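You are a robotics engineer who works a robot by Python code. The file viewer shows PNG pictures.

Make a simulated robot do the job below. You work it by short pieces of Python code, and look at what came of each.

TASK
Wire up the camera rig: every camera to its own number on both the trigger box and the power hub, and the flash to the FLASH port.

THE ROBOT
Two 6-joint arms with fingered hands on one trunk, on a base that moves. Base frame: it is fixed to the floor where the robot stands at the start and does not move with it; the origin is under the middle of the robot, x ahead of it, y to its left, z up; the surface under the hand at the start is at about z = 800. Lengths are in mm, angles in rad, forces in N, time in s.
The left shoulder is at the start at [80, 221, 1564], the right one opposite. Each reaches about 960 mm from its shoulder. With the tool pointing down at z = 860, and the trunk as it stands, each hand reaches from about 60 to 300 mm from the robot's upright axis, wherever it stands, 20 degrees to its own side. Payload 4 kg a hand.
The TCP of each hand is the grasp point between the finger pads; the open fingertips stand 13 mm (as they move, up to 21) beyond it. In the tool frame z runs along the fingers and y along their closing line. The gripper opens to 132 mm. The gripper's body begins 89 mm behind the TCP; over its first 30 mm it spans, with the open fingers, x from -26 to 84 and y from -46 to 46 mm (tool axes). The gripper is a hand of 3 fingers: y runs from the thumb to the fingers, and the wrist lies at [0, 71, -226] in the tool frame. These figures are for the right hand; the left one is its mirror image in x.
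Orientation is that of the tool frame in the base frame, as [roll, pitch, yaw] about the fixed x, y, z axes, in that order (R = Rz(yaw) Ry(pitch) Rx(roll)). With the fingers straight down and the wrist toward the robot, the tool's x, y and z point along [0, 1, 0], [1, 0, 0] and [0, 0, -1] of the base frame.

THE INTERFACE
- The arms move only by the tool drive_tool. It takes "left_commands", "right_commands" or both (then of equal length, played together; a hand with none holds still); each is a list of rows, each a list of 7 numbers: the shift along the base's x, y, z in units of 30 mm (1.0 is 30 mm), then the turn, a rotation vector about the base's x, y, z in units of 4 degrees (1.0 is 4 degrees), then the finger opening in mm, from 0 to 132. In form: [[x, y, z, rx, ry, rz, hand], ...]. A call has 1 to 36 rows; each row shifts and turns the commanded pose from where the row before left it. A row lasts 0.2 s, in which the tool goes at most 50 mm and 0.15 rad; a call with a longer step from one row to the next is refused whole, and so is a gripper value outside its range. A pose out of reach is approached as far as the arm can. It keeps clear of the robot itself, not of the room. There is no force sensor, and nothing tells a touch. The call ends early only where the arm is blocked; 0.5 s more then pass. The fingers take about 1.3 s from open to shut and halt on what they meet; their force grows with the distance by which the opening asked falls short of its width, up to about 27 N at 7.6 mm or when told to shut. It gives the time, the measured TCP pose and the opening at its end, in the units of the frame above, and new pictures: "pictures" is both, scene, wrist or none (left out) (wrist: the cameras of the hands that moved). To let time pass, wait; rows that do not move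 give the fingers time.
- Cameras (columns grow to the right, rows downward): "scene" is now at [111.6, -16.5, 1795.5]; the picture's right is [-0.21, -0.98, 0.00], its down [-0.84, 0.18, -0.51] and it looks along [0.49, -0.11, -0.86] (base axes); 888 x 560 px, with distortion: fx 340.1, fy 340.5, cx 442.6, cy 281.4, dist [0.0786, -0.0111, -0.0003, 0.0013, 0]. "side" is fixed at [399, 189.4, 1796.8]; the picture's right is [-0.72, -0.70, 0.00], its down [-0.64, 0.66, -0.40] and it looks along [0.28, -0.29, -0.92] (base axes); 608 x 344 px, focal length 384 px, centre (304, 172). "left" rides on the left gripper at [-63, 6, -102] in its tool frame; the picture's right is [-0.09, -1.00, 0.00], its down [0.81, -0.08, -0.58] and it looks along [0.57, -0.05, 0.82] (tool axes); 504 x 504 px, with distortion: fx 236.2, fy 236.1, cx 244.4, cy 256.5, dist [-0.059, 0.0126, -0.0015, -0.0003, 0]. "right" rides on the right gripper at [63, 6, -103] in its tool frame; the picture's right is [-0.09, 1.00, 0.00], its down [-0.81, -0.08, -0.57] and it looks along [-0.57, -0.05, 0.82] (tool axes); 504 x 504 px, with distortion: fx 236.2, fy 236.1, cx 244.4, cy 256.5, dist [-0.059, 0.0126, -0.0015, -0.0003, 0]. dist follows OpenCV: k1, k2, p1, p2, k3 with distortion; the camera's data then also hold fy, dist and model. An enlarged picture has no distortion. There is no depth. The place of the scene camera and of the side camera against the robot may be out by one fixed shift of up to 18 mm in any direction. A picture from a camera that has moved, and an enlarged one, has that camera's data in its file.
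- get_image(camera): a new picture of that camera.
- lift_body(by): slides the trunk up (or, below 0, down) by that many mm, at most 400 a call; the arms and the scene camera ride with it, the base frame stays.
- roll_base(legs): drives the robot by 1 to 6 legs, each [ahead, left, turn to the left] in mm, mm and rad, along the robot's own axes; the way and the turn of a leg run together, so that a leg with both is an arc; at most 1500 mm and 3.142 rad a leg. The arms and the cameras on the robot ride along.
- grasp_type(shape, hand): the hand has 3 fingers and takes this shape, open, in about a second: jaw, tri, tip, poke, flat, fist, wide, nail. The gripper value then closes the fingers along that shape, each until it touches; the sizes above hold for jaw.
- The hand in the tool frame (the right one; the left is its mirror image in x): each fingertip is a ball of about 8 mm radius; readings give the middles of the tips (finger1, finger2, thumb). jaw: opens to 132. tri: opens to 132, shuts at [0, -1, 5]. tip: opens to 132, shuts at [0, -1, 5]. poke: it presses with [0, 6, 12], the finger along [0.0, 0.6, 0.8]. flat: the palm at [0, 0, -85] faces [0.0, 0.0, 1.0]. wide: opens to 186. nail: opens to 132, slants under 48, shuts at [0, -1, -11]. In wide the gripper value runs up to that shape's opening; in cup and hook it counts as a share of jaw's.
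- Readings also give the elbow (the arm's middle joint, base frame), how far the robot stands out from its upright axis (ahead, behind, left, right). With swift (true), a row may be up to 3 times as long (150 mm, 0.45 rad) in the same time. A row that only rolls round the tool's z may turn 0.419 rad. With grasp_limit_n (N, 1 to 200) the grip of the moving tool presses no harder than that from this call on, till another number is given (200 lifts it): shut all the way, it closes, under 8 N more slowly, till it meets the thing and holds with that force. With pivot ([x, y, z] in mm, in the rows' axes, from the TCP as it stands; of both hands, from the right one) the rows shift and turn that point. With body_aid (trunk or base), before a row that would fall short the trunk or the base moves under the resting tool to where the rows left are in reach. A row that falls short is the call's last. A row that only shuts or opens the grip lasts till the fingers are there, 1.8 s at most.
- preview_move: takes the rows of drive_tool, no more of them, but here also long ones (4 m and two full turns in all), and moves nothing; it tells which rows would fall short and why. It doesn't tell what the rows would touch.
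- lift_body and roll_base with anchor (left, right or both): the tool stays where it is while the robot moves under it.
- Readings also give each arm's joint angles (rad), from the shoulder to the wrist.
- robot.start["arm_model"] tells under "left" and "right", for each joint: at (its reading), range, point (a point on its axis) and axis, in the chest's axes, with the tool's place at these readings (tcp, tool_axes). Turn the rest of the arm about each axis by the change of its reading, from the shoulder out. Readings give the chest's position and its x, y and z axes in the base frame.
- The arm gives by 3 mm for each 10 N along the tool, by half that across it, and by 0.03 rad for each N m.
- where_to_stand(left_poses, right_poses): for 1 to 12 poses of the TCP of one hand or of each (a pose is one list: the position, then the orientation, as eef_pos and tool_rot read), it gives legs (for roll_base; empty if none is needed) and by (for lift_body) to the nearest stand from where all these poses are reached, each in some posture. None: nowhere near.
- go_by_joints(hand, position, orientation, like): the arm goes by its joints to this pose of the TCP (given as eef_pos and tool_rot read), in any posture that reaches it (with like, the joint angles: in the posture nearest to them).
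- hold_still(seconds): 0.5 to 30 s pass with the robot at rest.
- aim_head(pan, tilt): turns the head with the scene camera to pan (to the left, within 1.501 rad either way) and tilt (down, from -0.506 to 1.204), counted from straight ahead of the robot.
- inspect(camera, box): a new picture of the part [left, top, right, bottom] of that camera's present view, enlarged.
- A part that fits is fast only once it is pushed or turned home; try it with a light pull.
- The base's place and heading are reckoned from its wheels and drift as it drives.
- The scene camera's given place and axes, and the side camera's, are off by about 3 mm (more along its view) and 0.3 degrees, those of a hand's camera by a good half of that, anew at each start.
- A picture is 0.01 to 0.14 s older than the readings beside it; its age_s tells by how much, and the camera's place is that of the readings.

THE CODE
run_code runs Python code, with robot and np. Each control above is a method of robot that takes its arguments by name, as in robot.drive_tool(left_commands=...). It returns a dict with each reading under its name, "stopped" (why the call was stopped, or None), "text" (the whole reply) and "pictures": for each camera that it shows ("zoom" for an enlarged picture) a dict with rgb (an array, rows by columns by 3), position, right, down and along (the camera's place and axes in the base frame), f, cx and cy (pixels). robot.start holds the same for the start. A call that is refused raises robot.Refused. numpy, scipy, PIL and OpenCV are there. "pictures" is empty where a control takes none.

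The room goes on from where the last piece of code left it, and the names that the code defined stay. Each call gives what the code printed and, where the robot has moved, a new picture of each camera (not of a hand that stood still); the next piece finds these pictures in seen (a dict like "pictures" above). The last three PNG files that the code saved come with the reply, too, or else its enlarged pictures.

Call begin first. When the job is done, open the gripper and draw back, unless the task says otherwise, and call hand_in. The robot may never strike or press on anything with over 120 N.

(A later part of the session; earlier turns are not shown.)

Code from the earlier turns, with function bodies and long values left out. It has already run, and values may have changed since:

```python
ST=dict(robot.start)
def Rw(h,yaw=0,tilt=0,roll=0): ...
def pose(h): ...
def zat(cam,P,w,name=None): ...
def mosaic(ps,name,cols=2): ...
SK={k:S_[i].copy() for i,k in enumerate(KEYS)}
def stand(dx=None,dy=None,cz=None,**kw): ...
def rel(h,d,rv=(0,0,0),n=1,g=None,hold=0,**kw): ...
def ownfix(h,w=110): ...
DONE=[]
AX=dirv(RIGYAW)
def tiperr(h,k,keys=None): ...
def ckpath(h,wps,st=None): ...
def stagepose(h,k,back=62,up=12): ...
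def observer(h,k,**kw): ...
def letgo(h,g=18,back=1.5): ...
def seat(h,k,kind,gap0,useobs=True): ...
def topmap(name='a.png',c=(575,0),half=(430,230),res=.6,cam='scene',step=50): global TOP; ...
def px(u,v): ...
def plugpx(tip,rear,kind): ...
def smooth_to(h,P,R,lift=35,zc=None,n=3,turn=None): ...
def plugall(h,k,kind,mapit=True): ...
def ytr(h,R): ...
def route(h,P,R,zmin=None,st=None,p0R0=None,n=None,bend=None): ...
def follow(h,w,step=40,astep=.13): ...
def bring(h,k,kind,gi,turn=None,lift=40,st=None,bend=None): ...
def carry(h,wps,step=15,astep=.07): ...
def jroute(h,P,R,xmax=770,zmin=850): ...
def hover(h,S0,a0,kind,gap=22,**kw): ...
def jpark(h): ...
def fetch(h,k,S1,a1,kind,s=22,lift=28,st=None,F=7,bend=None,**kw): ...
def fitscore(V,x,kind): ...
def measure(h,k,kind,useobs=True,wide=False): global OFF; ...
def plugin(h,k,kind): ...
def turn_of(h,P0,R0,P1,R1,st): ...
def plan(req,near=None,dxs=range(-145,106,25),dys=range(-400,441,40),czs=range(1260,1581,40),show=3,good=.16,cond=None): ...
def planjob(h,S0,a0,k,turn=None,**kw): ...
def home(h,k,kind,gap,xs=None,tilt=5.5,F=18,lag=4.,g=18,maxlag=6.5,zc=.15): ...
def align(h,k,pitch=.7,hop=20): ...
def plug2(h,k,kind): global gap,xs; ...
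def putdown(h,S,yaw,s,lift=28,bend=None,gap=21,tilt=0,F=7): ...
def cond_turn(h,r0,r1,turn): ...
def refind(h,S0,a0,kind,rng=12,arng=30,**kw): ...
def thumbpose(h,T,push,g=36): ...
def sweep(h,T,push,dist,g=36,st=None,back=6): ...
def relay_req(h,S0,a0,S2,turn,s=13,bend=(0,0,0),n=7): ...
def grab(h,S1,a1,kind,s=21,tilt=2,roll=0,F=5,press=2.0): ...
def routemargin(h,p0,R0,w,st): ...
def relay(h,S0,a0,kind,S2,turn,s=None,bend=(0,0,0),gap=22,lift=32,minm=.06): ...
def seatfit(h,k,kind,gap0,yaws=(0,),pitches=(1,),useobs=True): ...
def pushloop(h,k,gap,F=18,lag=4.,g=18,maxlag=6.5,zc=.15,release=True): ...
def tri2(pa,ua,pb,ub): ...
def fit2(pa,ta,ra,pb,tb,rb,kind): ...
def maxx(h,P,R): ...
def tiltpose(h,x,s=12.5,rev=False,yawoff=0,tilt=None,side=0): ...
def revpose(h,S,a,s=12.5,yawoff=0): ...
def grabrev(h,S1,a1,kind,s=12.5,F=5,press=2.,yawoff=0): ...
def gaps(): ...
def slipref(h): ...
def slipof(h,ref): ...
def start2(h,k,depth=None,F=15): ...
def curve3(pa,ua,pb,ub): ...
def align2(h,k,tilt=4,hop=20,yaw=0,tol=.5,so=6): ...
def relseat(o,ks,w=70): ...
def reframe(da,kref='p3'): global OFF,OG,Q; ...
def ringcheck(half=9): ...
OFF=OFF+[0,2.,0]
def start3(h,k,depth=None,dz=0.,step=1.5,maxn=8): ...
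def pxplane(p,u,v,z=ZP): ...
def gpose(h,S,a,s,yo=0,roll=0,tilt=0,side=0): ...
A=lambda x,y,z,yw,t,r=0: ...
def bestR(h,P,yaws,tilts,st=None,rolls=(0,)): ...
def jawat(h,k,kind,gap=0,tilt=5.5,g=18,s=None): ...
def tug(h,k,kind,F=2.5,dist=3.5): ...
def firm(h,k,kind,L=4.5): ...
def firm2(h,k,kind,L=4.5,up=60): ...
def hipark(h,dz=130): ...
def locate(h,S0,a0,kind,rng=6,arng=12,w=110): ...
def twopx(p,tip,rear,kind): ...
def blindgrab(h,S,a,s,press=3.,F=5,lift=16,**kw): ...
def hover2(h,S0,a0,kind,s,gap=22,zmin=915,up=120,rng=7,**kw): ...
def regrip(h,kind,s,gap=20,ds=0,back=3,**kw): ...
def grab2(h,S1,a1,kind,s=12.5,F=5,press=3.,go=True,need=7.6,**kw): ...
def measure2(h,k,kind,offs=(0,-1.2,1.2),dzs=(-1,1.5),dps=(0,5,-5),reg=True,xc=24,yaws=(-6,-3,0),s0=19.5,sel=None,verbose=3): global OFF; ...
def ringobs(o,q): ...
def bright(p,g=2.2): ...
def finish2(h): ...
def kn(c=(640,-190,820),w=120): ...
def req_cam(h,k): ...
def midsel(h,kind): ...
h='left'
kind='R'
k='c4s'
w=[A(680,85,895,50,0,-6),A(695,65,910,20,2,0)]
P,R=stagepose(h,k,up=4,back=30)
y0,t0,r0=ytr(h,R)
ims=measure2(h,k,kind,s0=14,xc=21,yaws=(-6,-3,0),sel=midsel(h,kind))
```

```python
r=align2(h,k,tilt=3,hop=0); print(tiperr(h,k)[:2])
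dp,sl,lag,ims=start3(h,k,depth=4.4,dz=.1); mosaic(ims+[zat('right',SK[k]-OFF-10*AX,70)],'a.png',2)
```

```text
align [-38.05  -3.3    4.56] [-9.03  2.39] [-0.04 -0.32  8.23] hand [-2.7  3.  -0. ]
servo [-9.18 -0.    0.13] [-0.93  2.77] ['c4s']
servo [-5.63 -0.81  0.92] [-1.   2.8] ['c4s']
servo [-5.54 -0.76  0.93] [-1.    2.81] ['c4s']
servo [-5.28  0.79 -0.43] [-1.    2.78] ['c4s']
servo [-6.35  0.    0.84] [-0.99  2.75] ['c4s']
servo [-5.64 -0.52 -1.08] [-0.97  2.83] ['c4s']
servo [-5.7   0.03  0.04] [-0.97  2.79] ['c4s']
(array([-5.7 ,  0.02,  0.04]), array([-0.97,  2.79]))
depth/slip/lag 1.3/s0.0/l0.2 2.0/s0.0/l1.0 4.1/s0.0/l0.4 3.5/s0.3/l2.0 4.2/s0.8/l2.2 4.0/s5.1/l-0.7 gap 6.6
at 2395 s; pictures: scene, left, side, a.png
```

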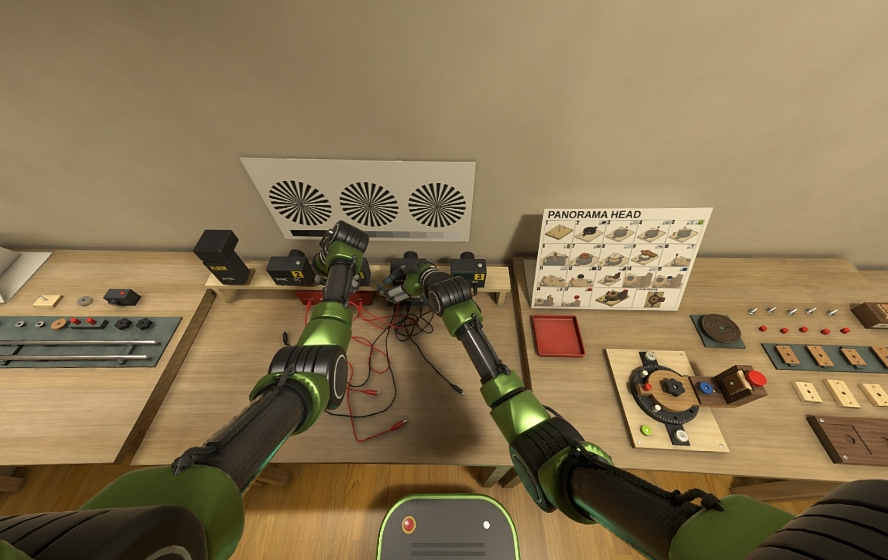

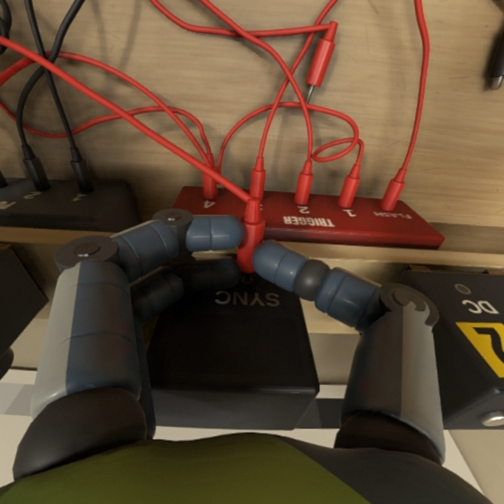

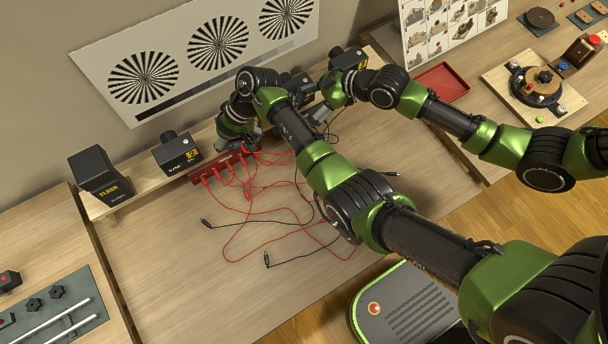

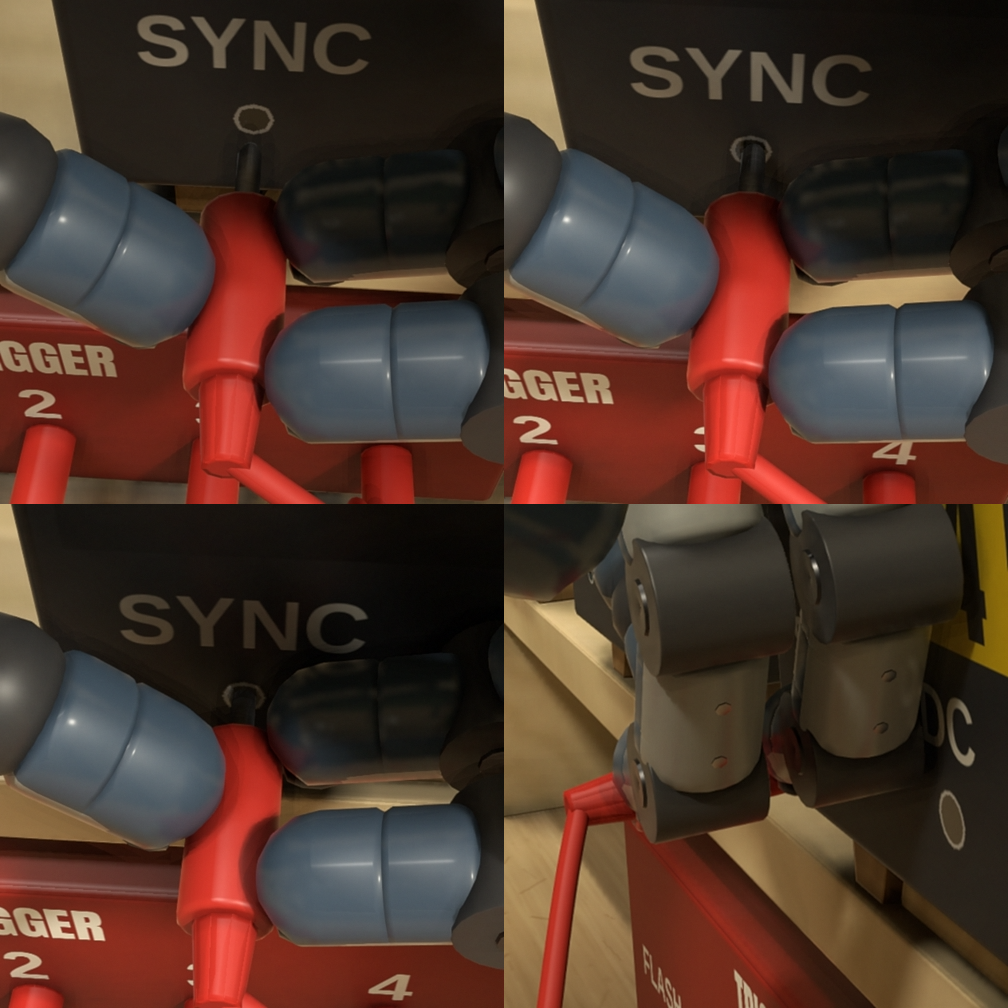

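```python
letgo(h,back=0); gap,xs,ims=seatfit(h,k,kind,9.5,yaws=(0,6),pitches=(1,7)); mosaic(ims,'a.png',2)
```

```text
seat c4s gap 9.2 lat 0.0 z -1.2 angles [0.3  4.57] tip [ 4.46  0.25 -0.12] q 0.95 sc 1.94 [] ['c4d']
at 2400 s; pictures: scene, left, side, a.png
```

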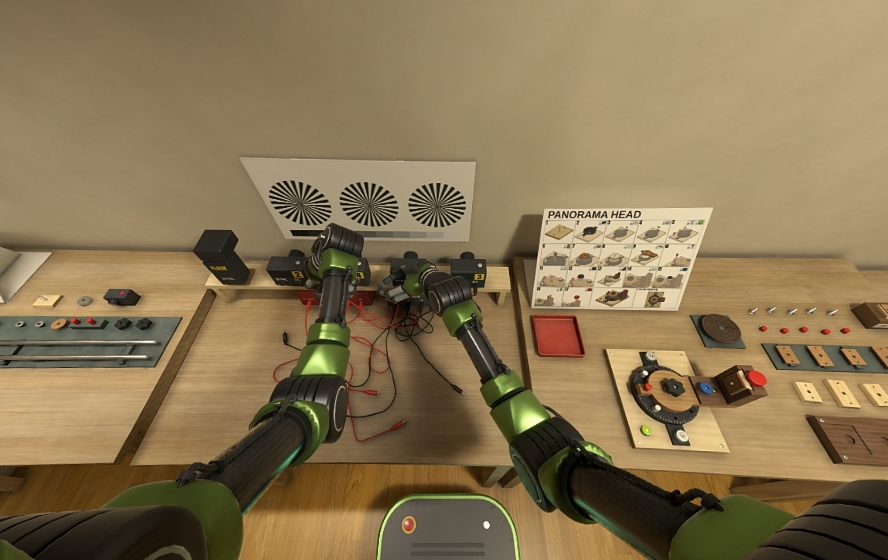

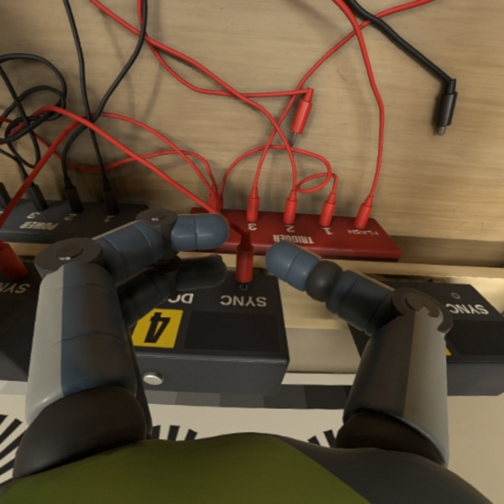

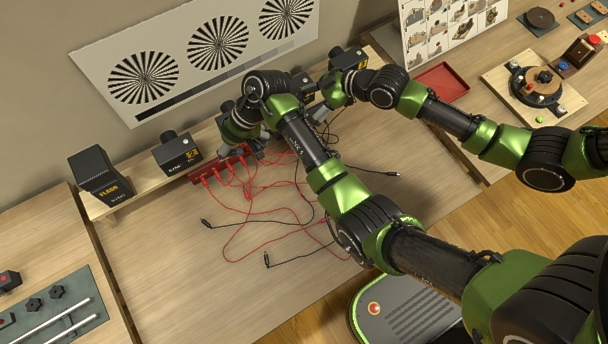

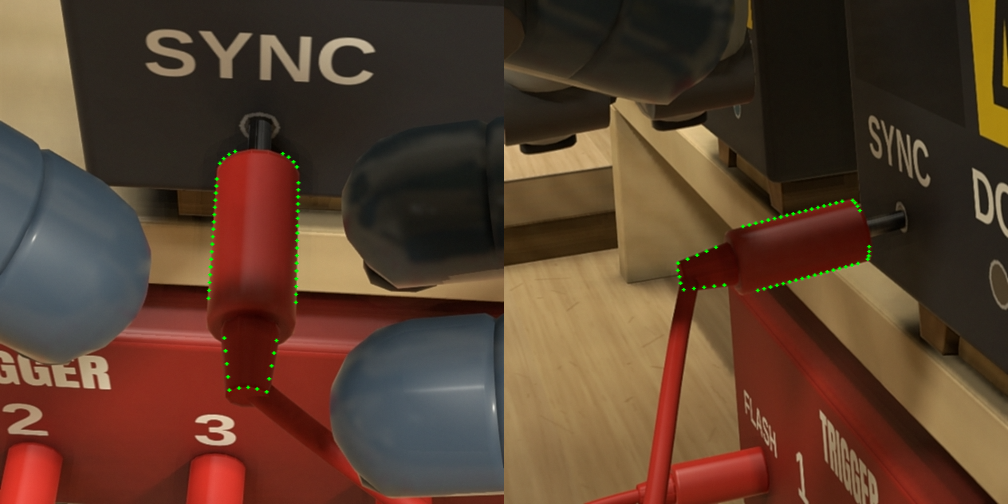

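```python
ims=home(h,k,kind,gap,xs); gap,xs,im2=seat(h,k,kind,0); mosaic(ims+im2,'a.png',2)
```

```text
regrip error [-0.12  0.39  0.47] [0.14 0.31 0.17] droop [-0.01 -0.63 -2.64]
push 6.0:[3.9, 0.0, 0.5] 10.5:[8.3, 1.4, 1.3] 13.5:[9.7, 1.1, 0.2] gap was 8.5 4.9
seat c4s gap 0.1 lat -0.1 z -0.1 angles [-0.92 -0.14] q 0.88 [] ['c4d']
at 2429 s; pictures: scene, left, side, a.png
```

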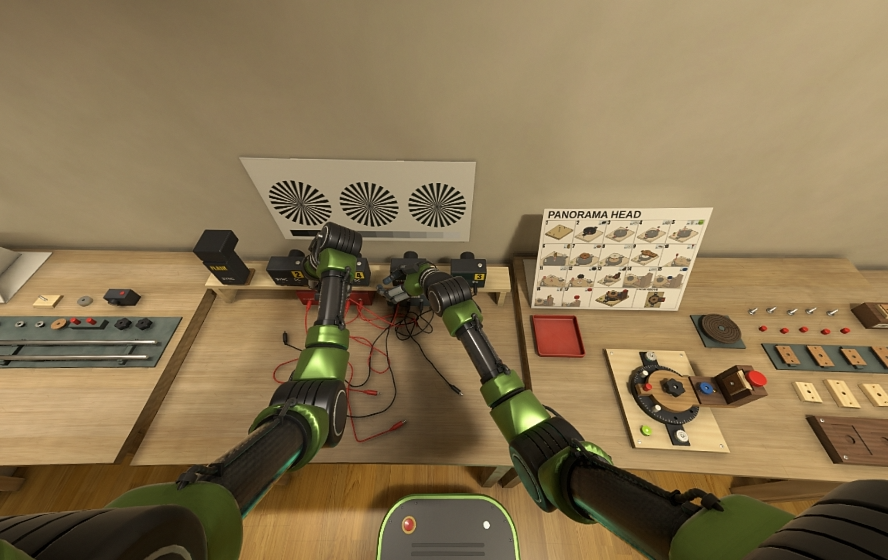

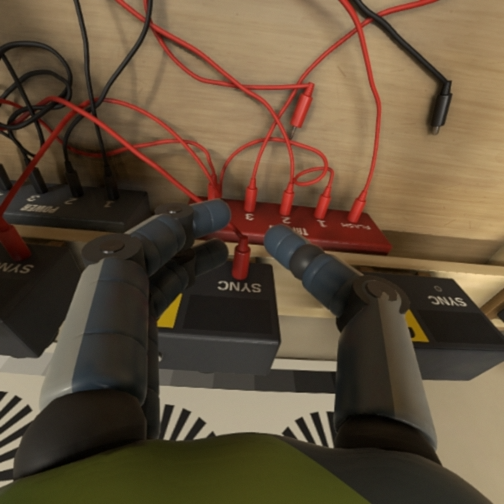

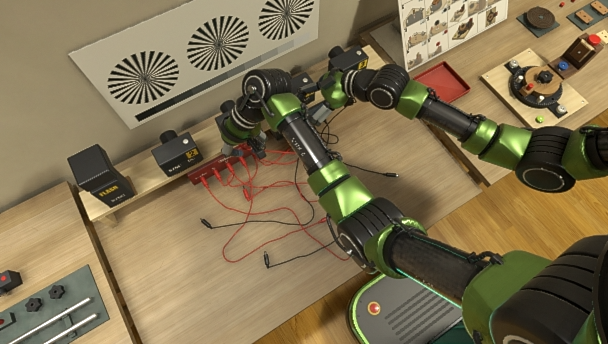

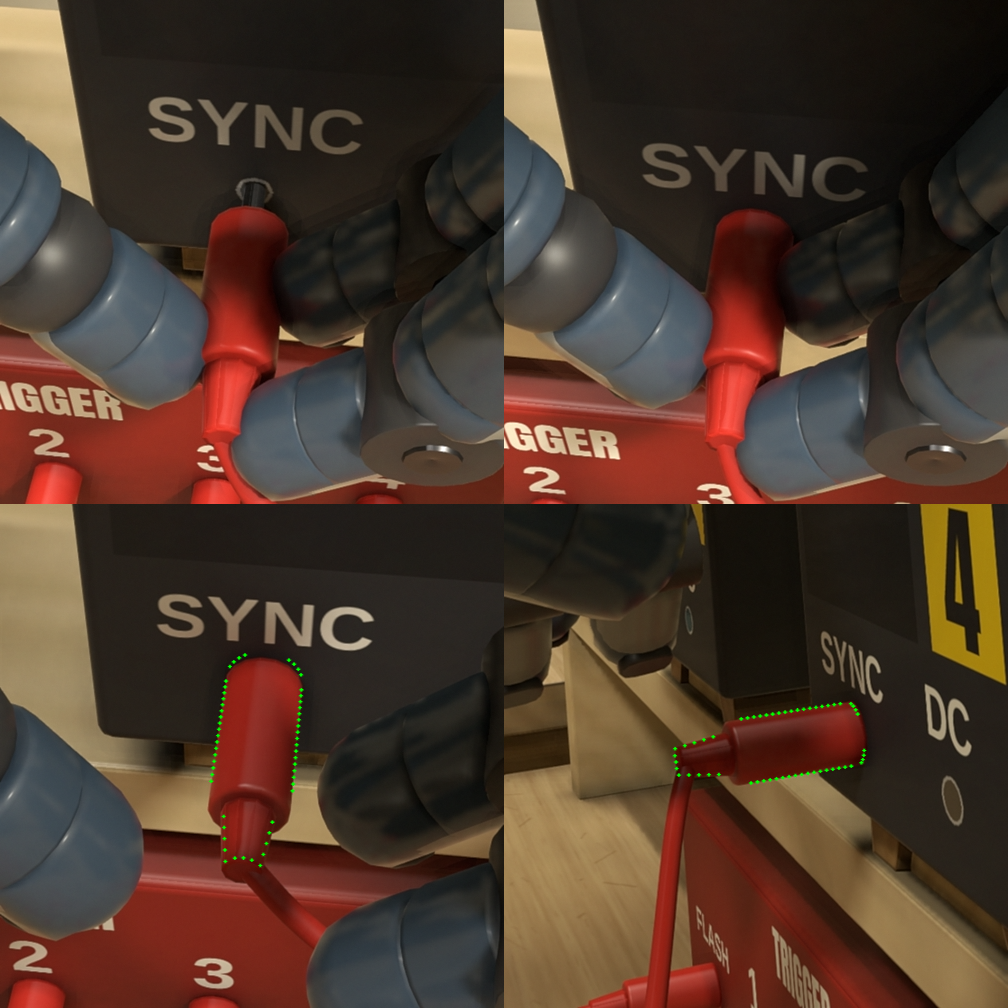

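```python
DONE.append('c4s'); finish2('left'); topmap('a.png')
mosaic([zat('scene',np.array([700,-140,830.]),90),kn((700,-130,840),110)],'b.png',2)
```

```text
at 2438 s; pictures: scene, right, left, side, a.png, b.png
```

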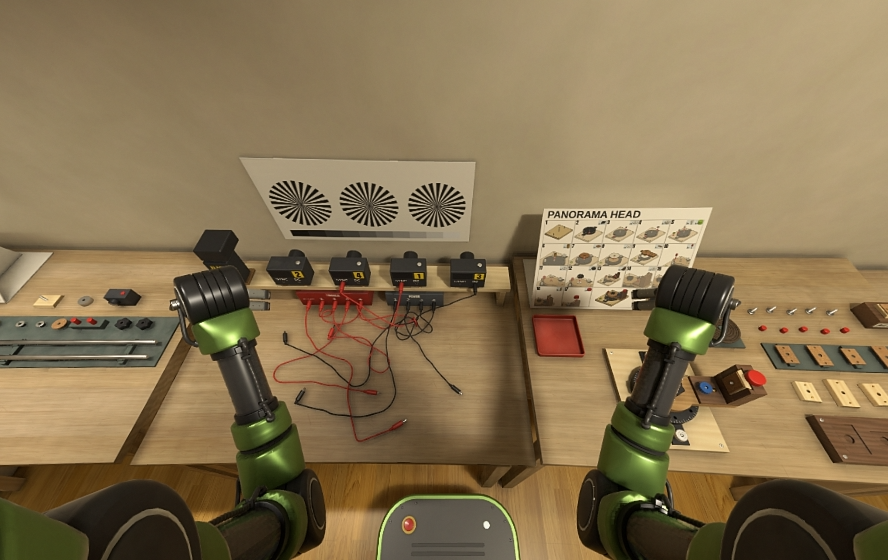

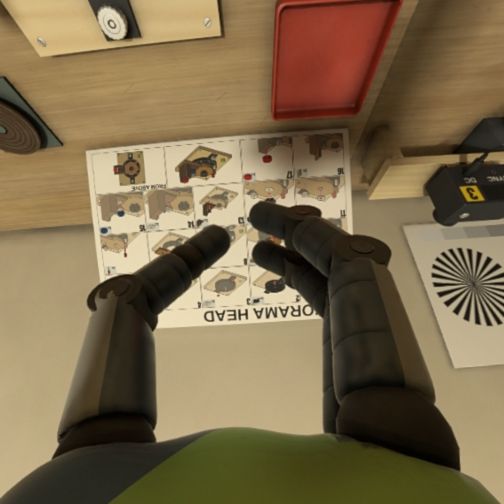

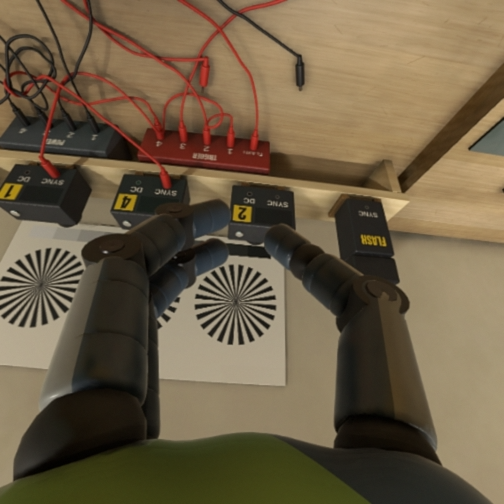

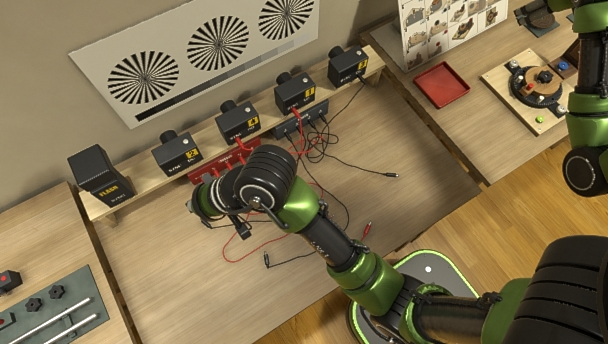

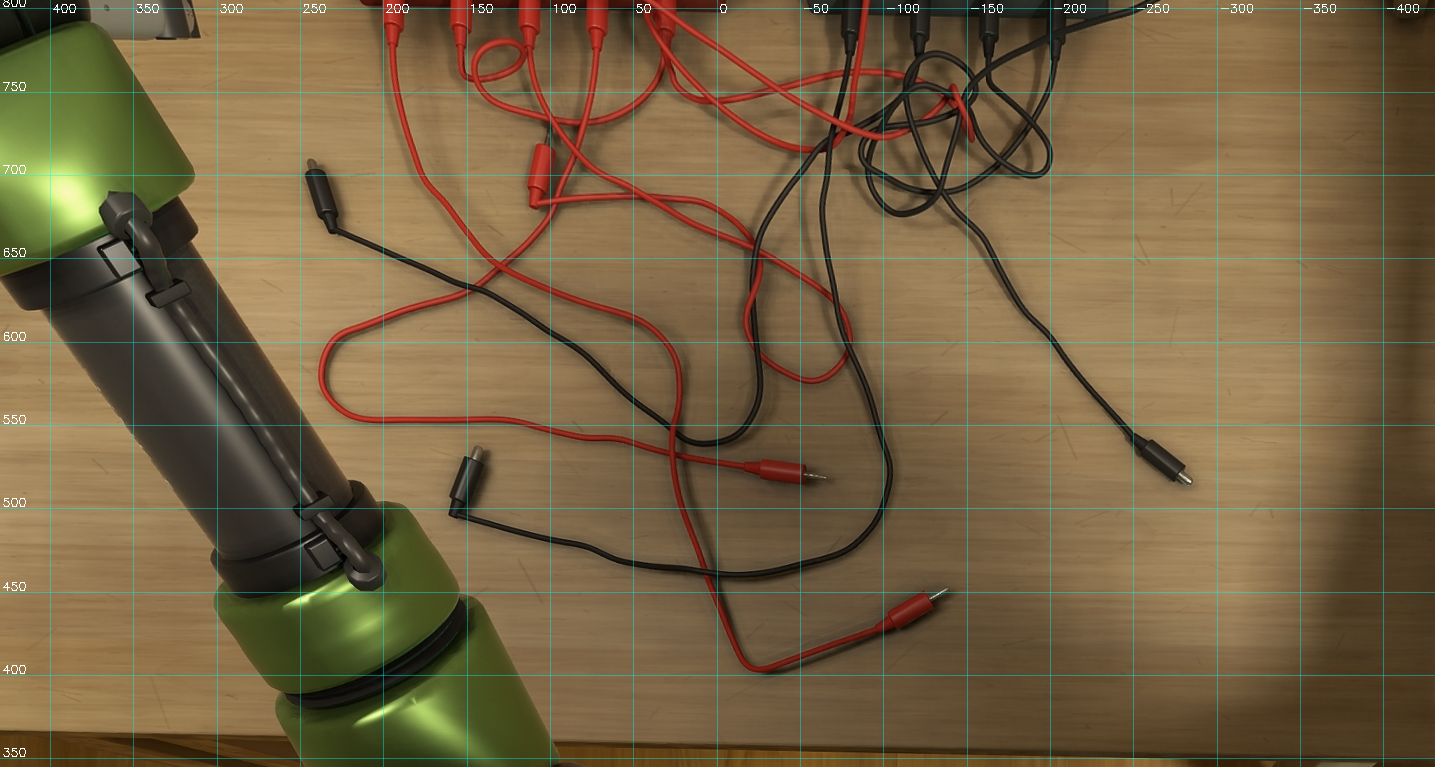

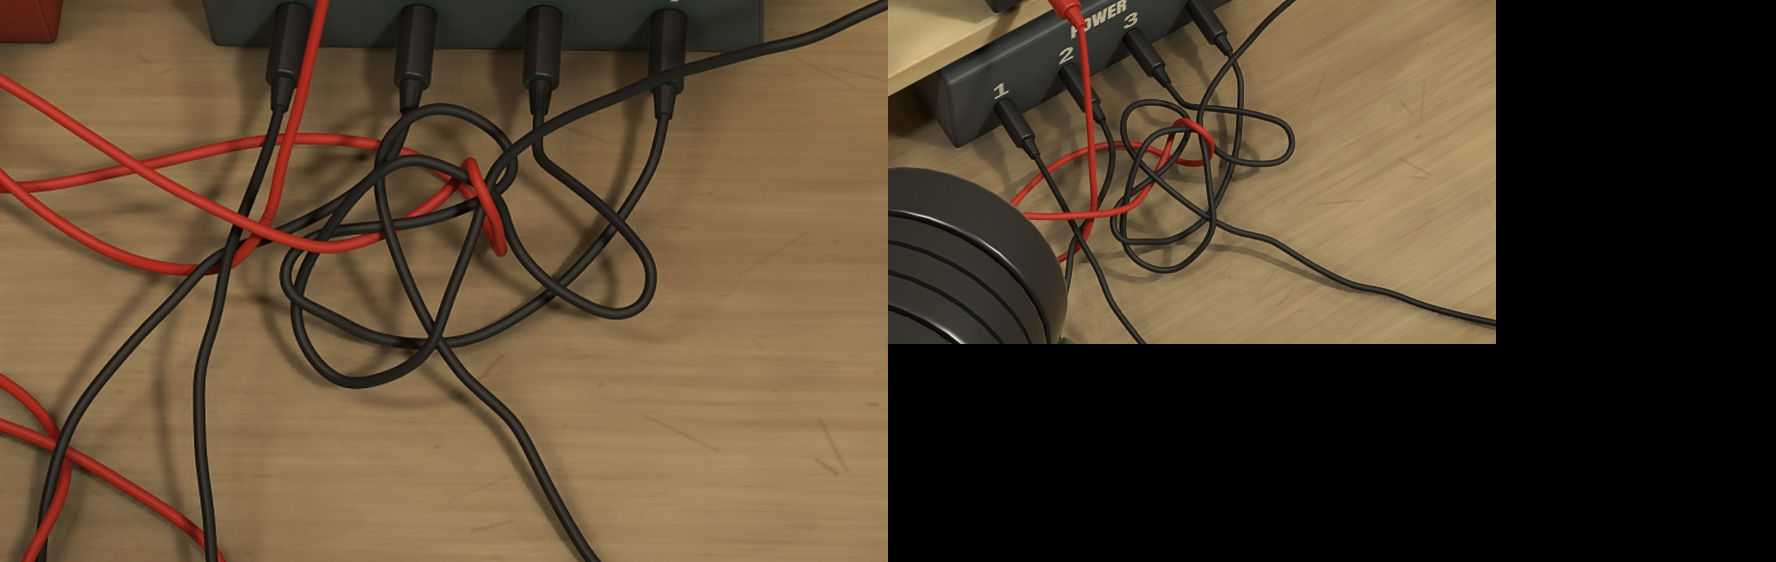

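```python
h='left'; kind='K'; k='c4d'
S0,a0=plugpx((1191,484),(1134,438),kind); a0%=360; print(S0,a0)
for yo in (0,-6,-12):
    P,R=gpose(h,S0,a0,19.5,tilt=1.5,yo=yo); plan([(h,P,R),(h,P+[0,0,80],R)])
plan(req_cam(h,k))
```

```text
[ 522.62 -280.4 ] 231.0958615445958
plan [(0.18, [80, -280, 1540]), (0.18, [55, -280, 1500]), (0.22, [55, -280, 1540])]
plan [(0.18, [80, -240, 1500]), (0.15, [101.0, -247.0, 1483.0]), (0.17, [105, -240, 1540])]
plan [(0.18, [101.0, -247.0, 1483.0]), (0.18, [105, -240, 1500]), (0.18, [105, -240, 1460])]
plan [(0.26, [101.0, -247.0, 1483.0]), (0.22, [105, -240, 1500]), (0.26, [105, -240, 1460])]
at 2438 s; pictures: none, as the robot has not moved
```

```python
P,R=gpose(h,S0,a0,19.5,tilt=1.5)
way=[A(525,-215,835,205,0),A(520,-150,850,175,0),A(540,-70,865,140,0,-10),A(590,0,875,105,0,-15),A(650,45,890,70,0,-8),A(690,40,905,35,2)]
st,m=plan([(h,P,R),(h,P+[0,0,80],R)]+[(h,a,b) for a,b in way])
stand(*st)
S1,a1,im=hover2(h,S0,a0,kind,19.5,gap=20,up=110,tilt=1.5)
```

```text
plan [(0.14, [105, -280, 1580]), (0.11, [105, -320, 1580]), (0.1, [80, -360, 1540])]
base [ 104.76 -281.39    0.  ] chest [ 105.95 -277.8  1577.9 ]
path 0.1 [-0.47 -0.    0.    1.14  0.36 -0.45  2.68]
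found [ 522.58 -277.93  806.1 ] 231.5 0.96 edges [0.98]
at 2459 s; pictures: scene, right, left, side, a.png
```

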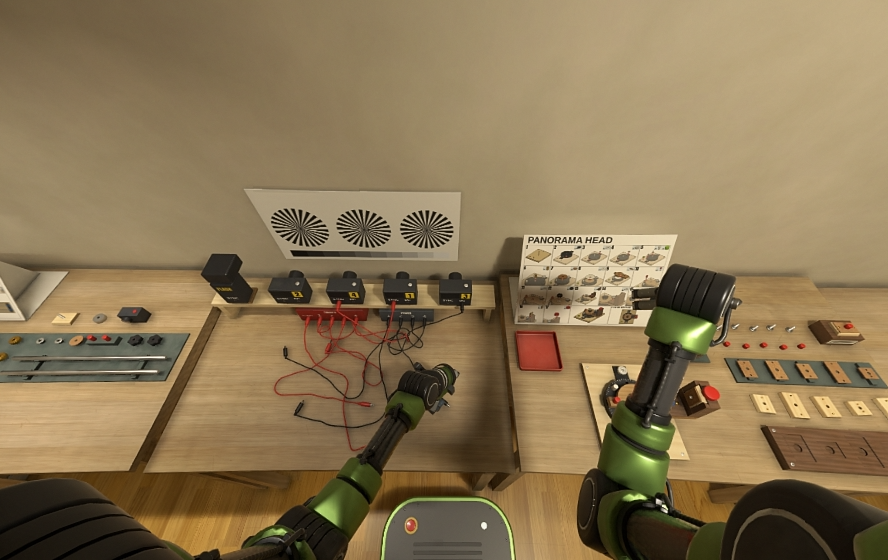

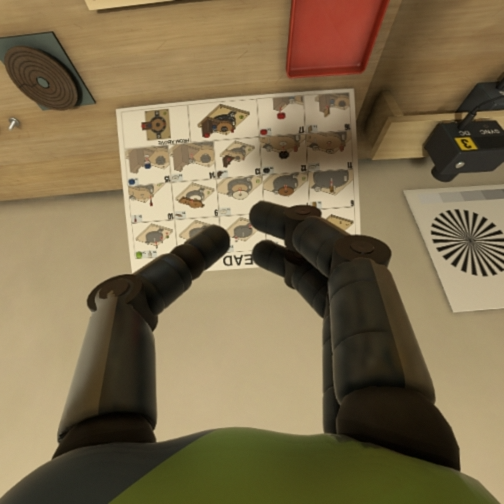

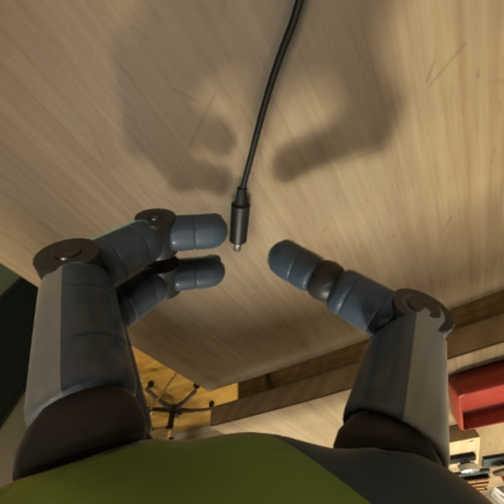

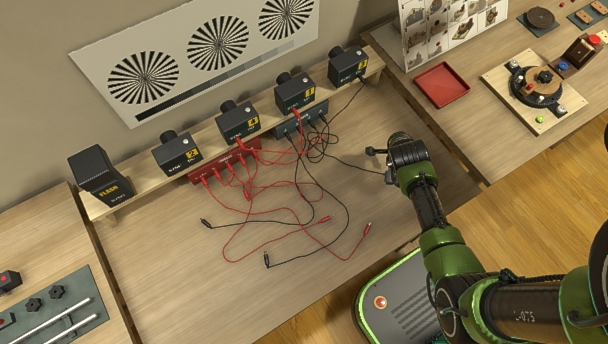

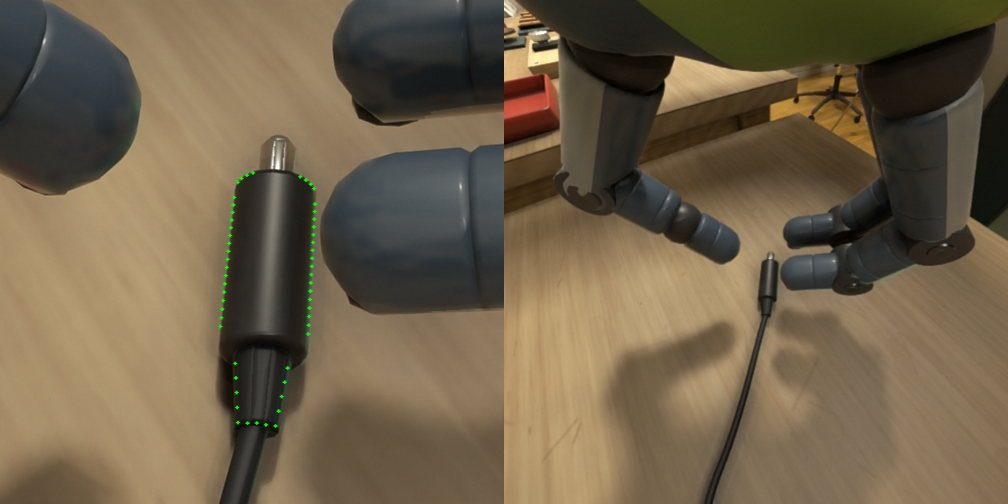

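```python
gi=grab2(h,S1,a1,kind,s=19.5,tilt=1.5,press=3.2,F=5.5); mosaic(gi,'a.png',3)
```

```text
grab [ 523.56 -277.83  806.1 ] 231.4 0.96 0.97 [  0.91   1.53 -13.11]
grab [ 521.89 -278.68  806.1 ] 231.9 0.95 0.95 [-0.42 -0.57 -8.16]
down [ 533.5  -262.89  797.7 ]
shut [ 534.18 -263.96  797.2 ] 8.0
gap 7.3
at 2465 s; pictures: scene, left, side, a.png
```

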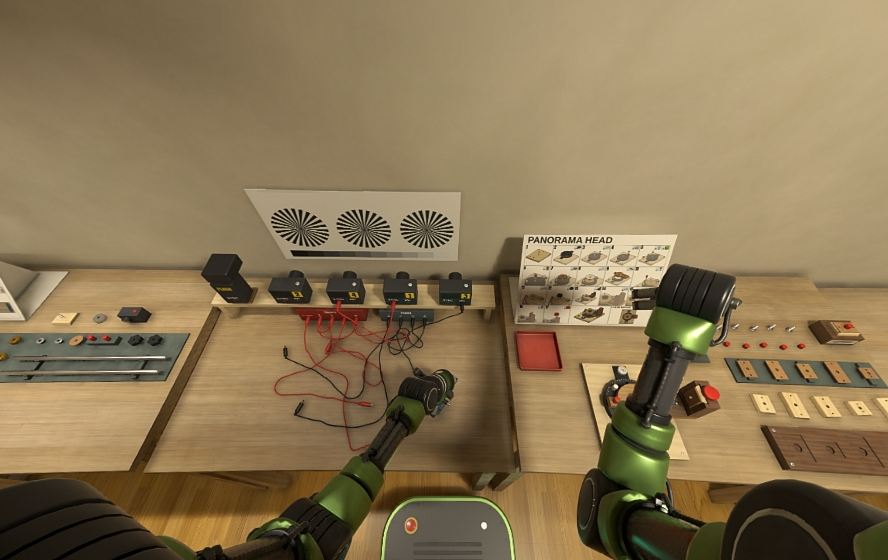

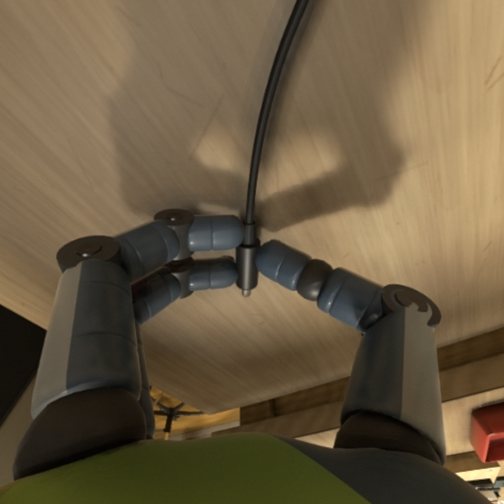

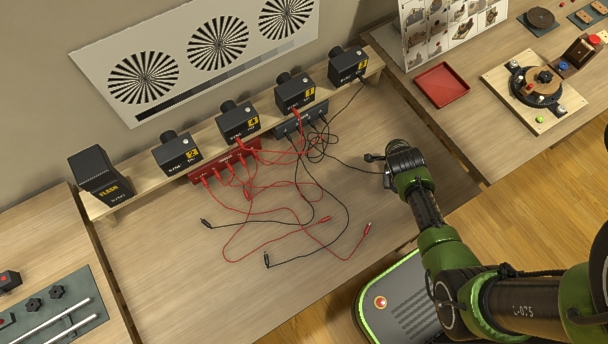

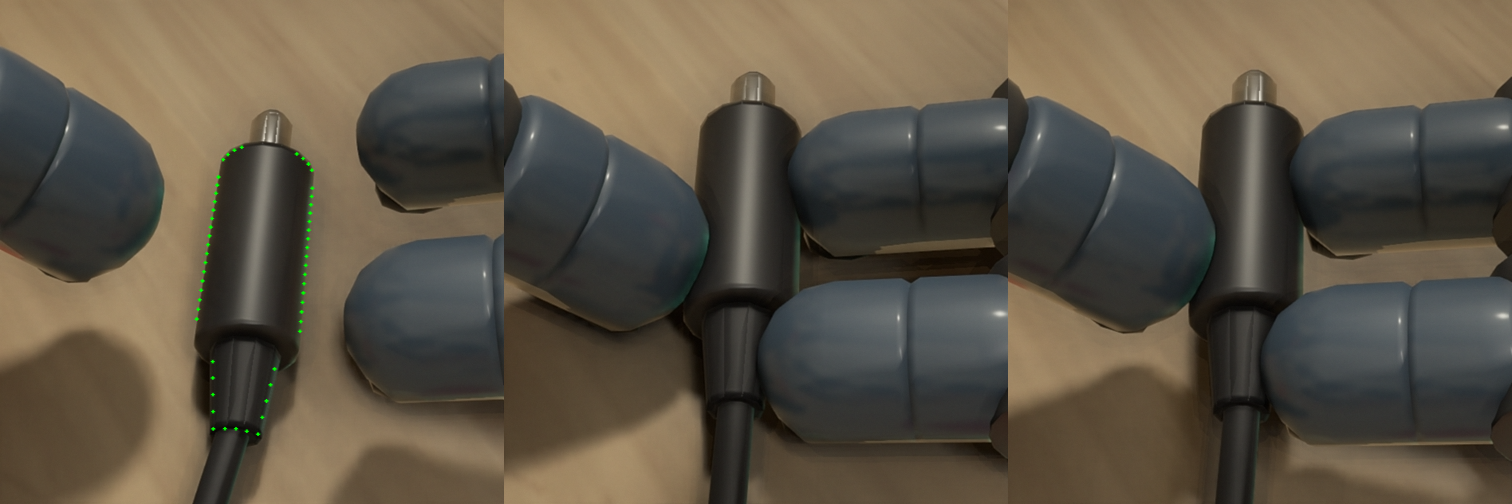

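```python
w=[A(515,-220,830,210,0),A(497,-150,850,182,0),A(510,-70,865,150,0,-10),A(565,0,875,118,0,-15),A(625,45,885,92,0,-12)]
print(ckpath(h,w)); ref=ownfix(h); carry(h,w,step=12); rel(h,[0,0,0],hold=2)
mosaic([zat('scene',np.array([700,-130,830.]),100),ref,kn((700,-130,840),110),ownfix(h)],'a.png',2)
```

```text
(0.12, array([ 0.22,  0.3 ,  0.  ,  1.06, -0.09, -1.84, -0.19]))
carried to [625.09  42.65 884.6 ] 7.3
at 2478 s; pictures: scene, left, side, a.png
```

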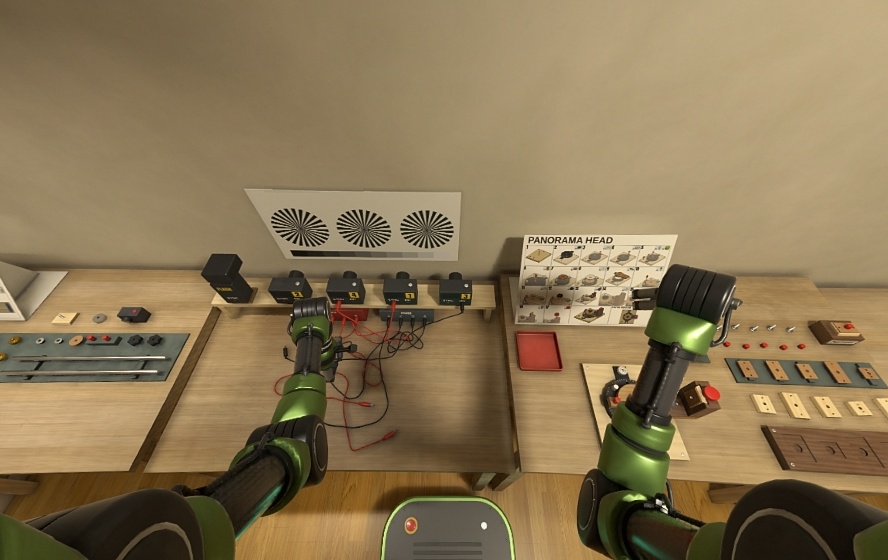

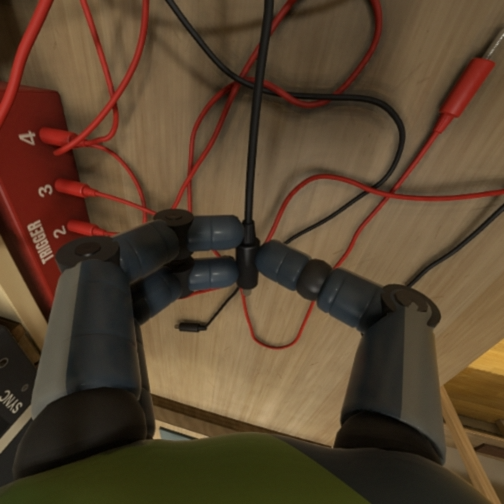

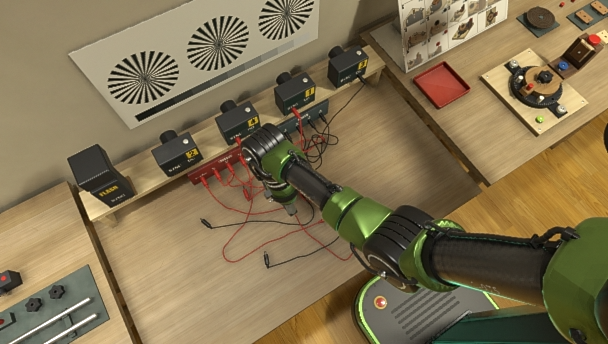

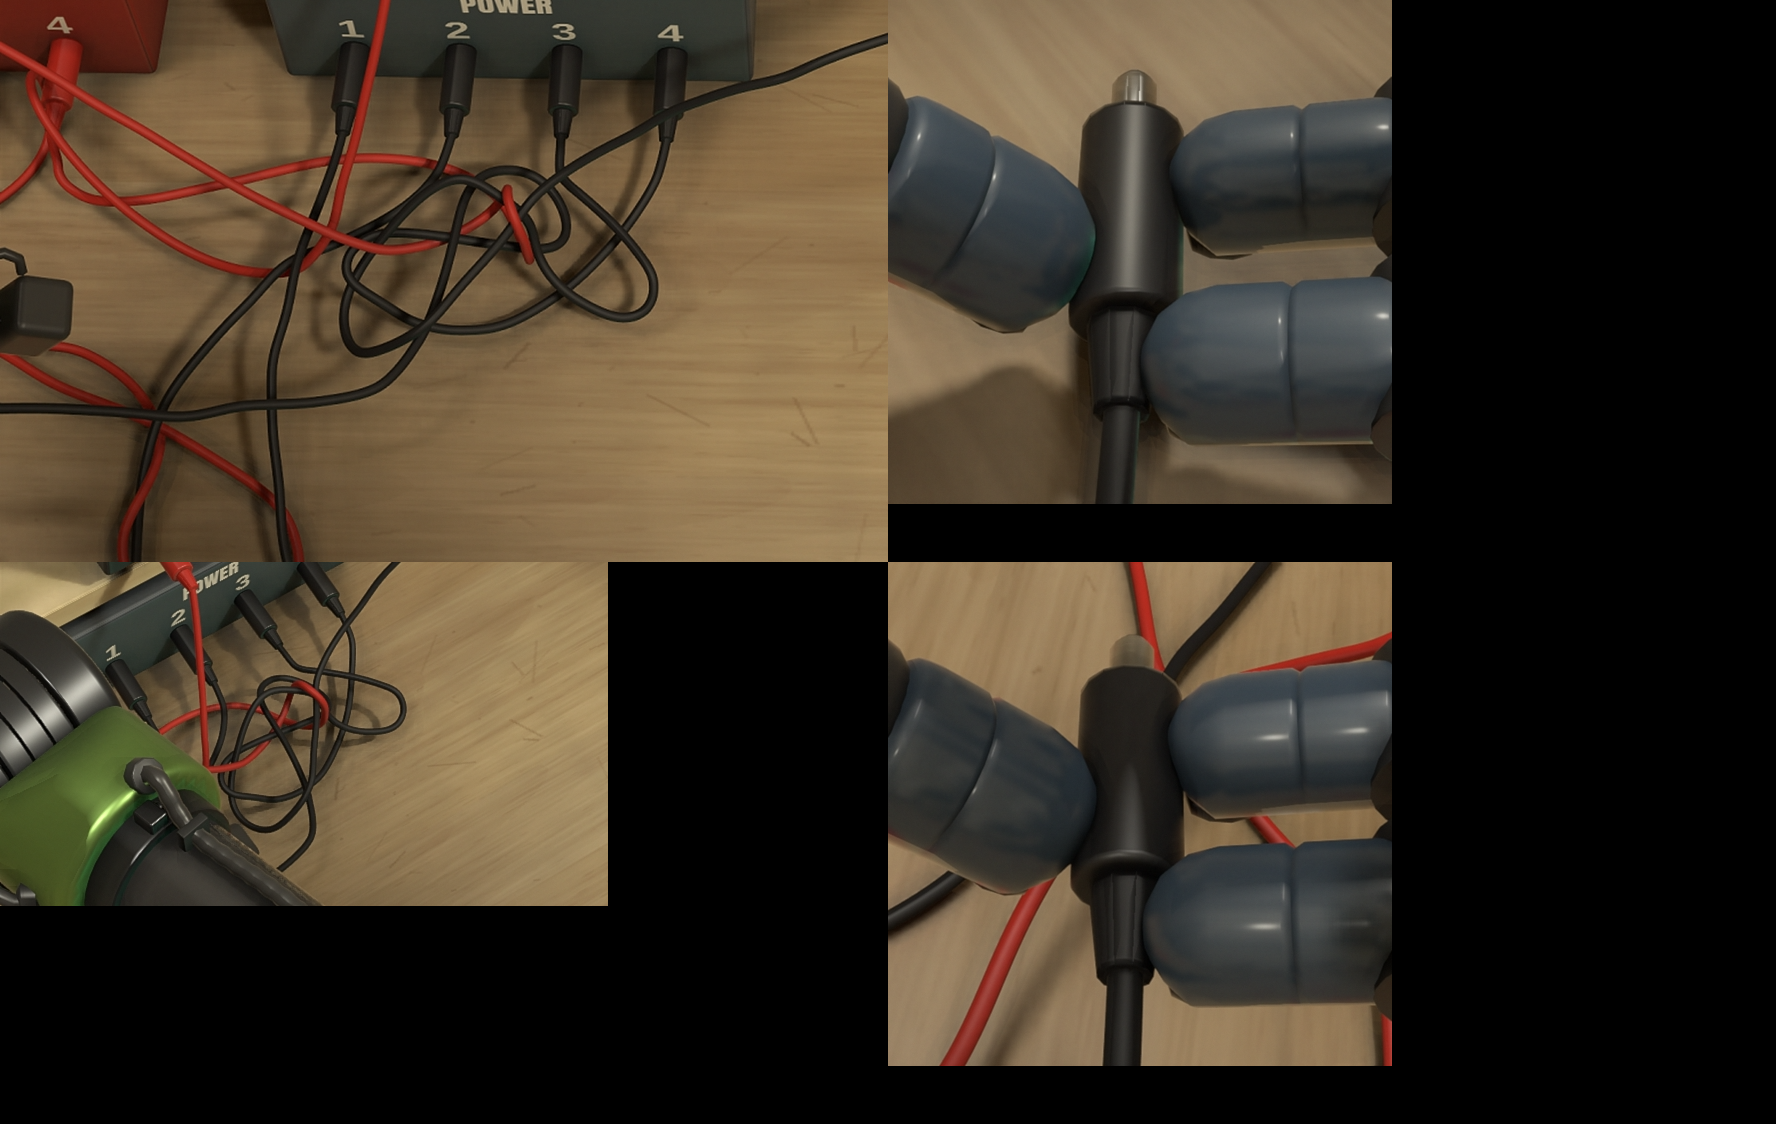

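```python
w=[A(655,68,897,72,0,-8),A(672,45,915,45,1,-3),A(685,22,930,12,3)]
print(ckpath(h,w)); carry(h,w,step=10); rel(h,[0,0,0],hold=2); a_=ownfix(h)
print(plan(req_cam(h,k)+[(h,*pose(h))],good=.2))
stand(None,None,1480,anchor='left'); print(pose(h)[0],ST[h+'_finger_gap'])
mosaic([a_,ownfix(h)],'a.png',2)
```

```text
(0.17, array([ 0.02,  0.37,  0.  ,  1.06, -0.69, -1.55, -1.3 ]))
carried to [685.57  23.68 930.9 ] 6.8
plan [(0.22, [105, -240, 1500]), (0.21, [80, -280, 1460]), (0.24, [105, -320, 1460])]
((105, -240, 1500), np.float64(0.2223954832650732))
base [ 104.71 -281.19    0.  ] chest [ 107.08 -279.49 1478.7 ]
[685.01  22.62 931.3 ] 6.7
at 2487 s; pictures: scene, right, left, side, a.png
```

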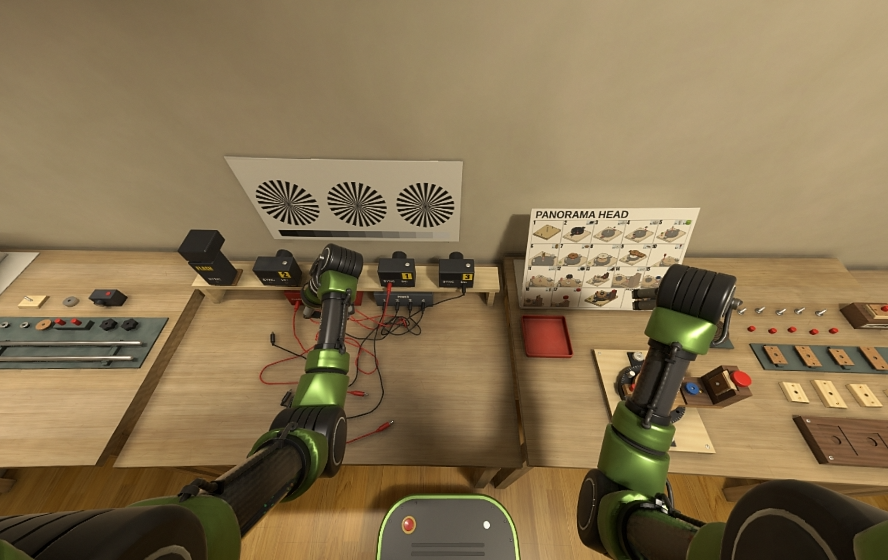

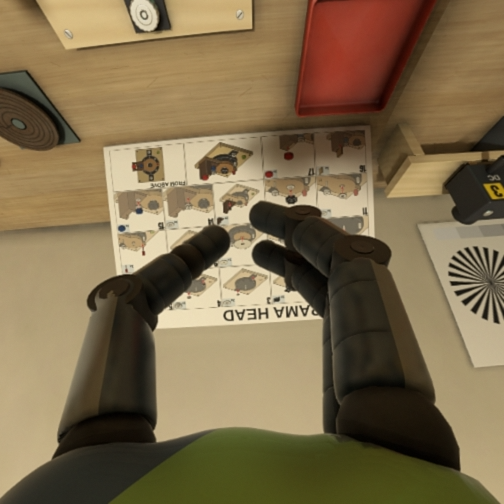

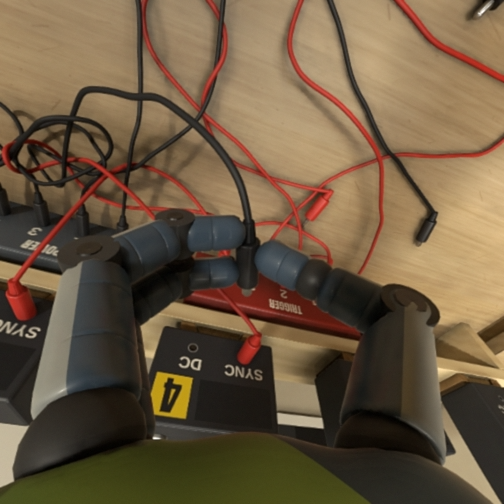

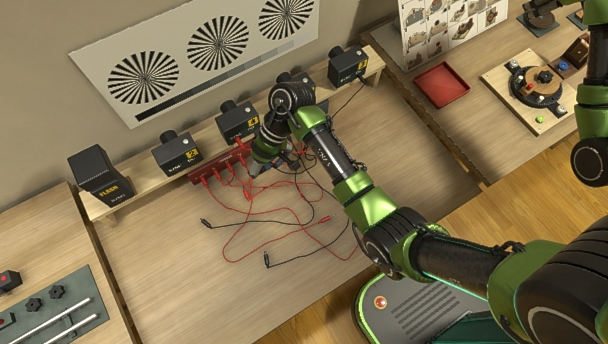

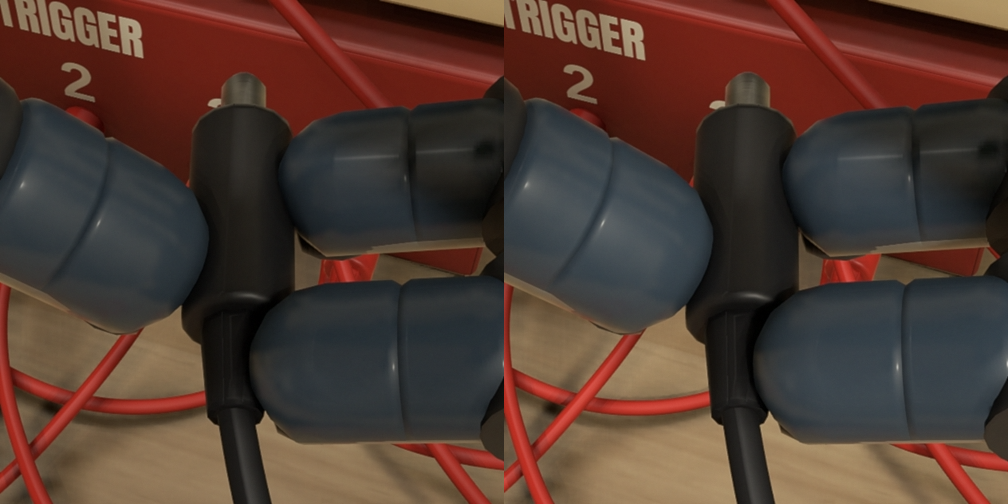

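```python
P,R=stagepose(h,k,up=6,back=30); y0,t0,r0=ytr(h,R); print(P,y0,t0,r0)
carry(h,[(P,Rw(h,-12,3,r0))],step=10); observer(h,k,dz=80,cx=700)
ims=measure2(h,k,kind); mosaic(ims,'a.png',2); print(tiperr(h,k)[:2])
```

```text
[735.47  13.55 925.94] -3.301851199993689 3.0000000000000004 0.0
carried to [735.69  13.94 926.2 ] 6.7
obs path 0.2
reg [-2.16  3.03  0.15] ['c4d'] [-2.03  2.51 -1.18] ['c4d']
in hand [20.32 -2.12 -7.89] tip [29.63 -3.18 -9.46] [-5.12 12.7 ] q 0.85 [0.89 0.87] 0
in hand [20.33 -2.13 -7.9 ] tip [29.66 -3.18 -9.38] [-5.19 12.12] q 0.83 [0.89 0.88] 0
in hand [20.29 -2.11 -7.92] tip [29.6  -3.17 -9.5 ] [-5.15 12.72] q 0.83 [0.89 0.87] 0
(array([-36.27,  -1.08,  10.27]), array([-5.12, 12.7 ]))
at 2495 s; pictures: scene, right, left, side, a.png
```

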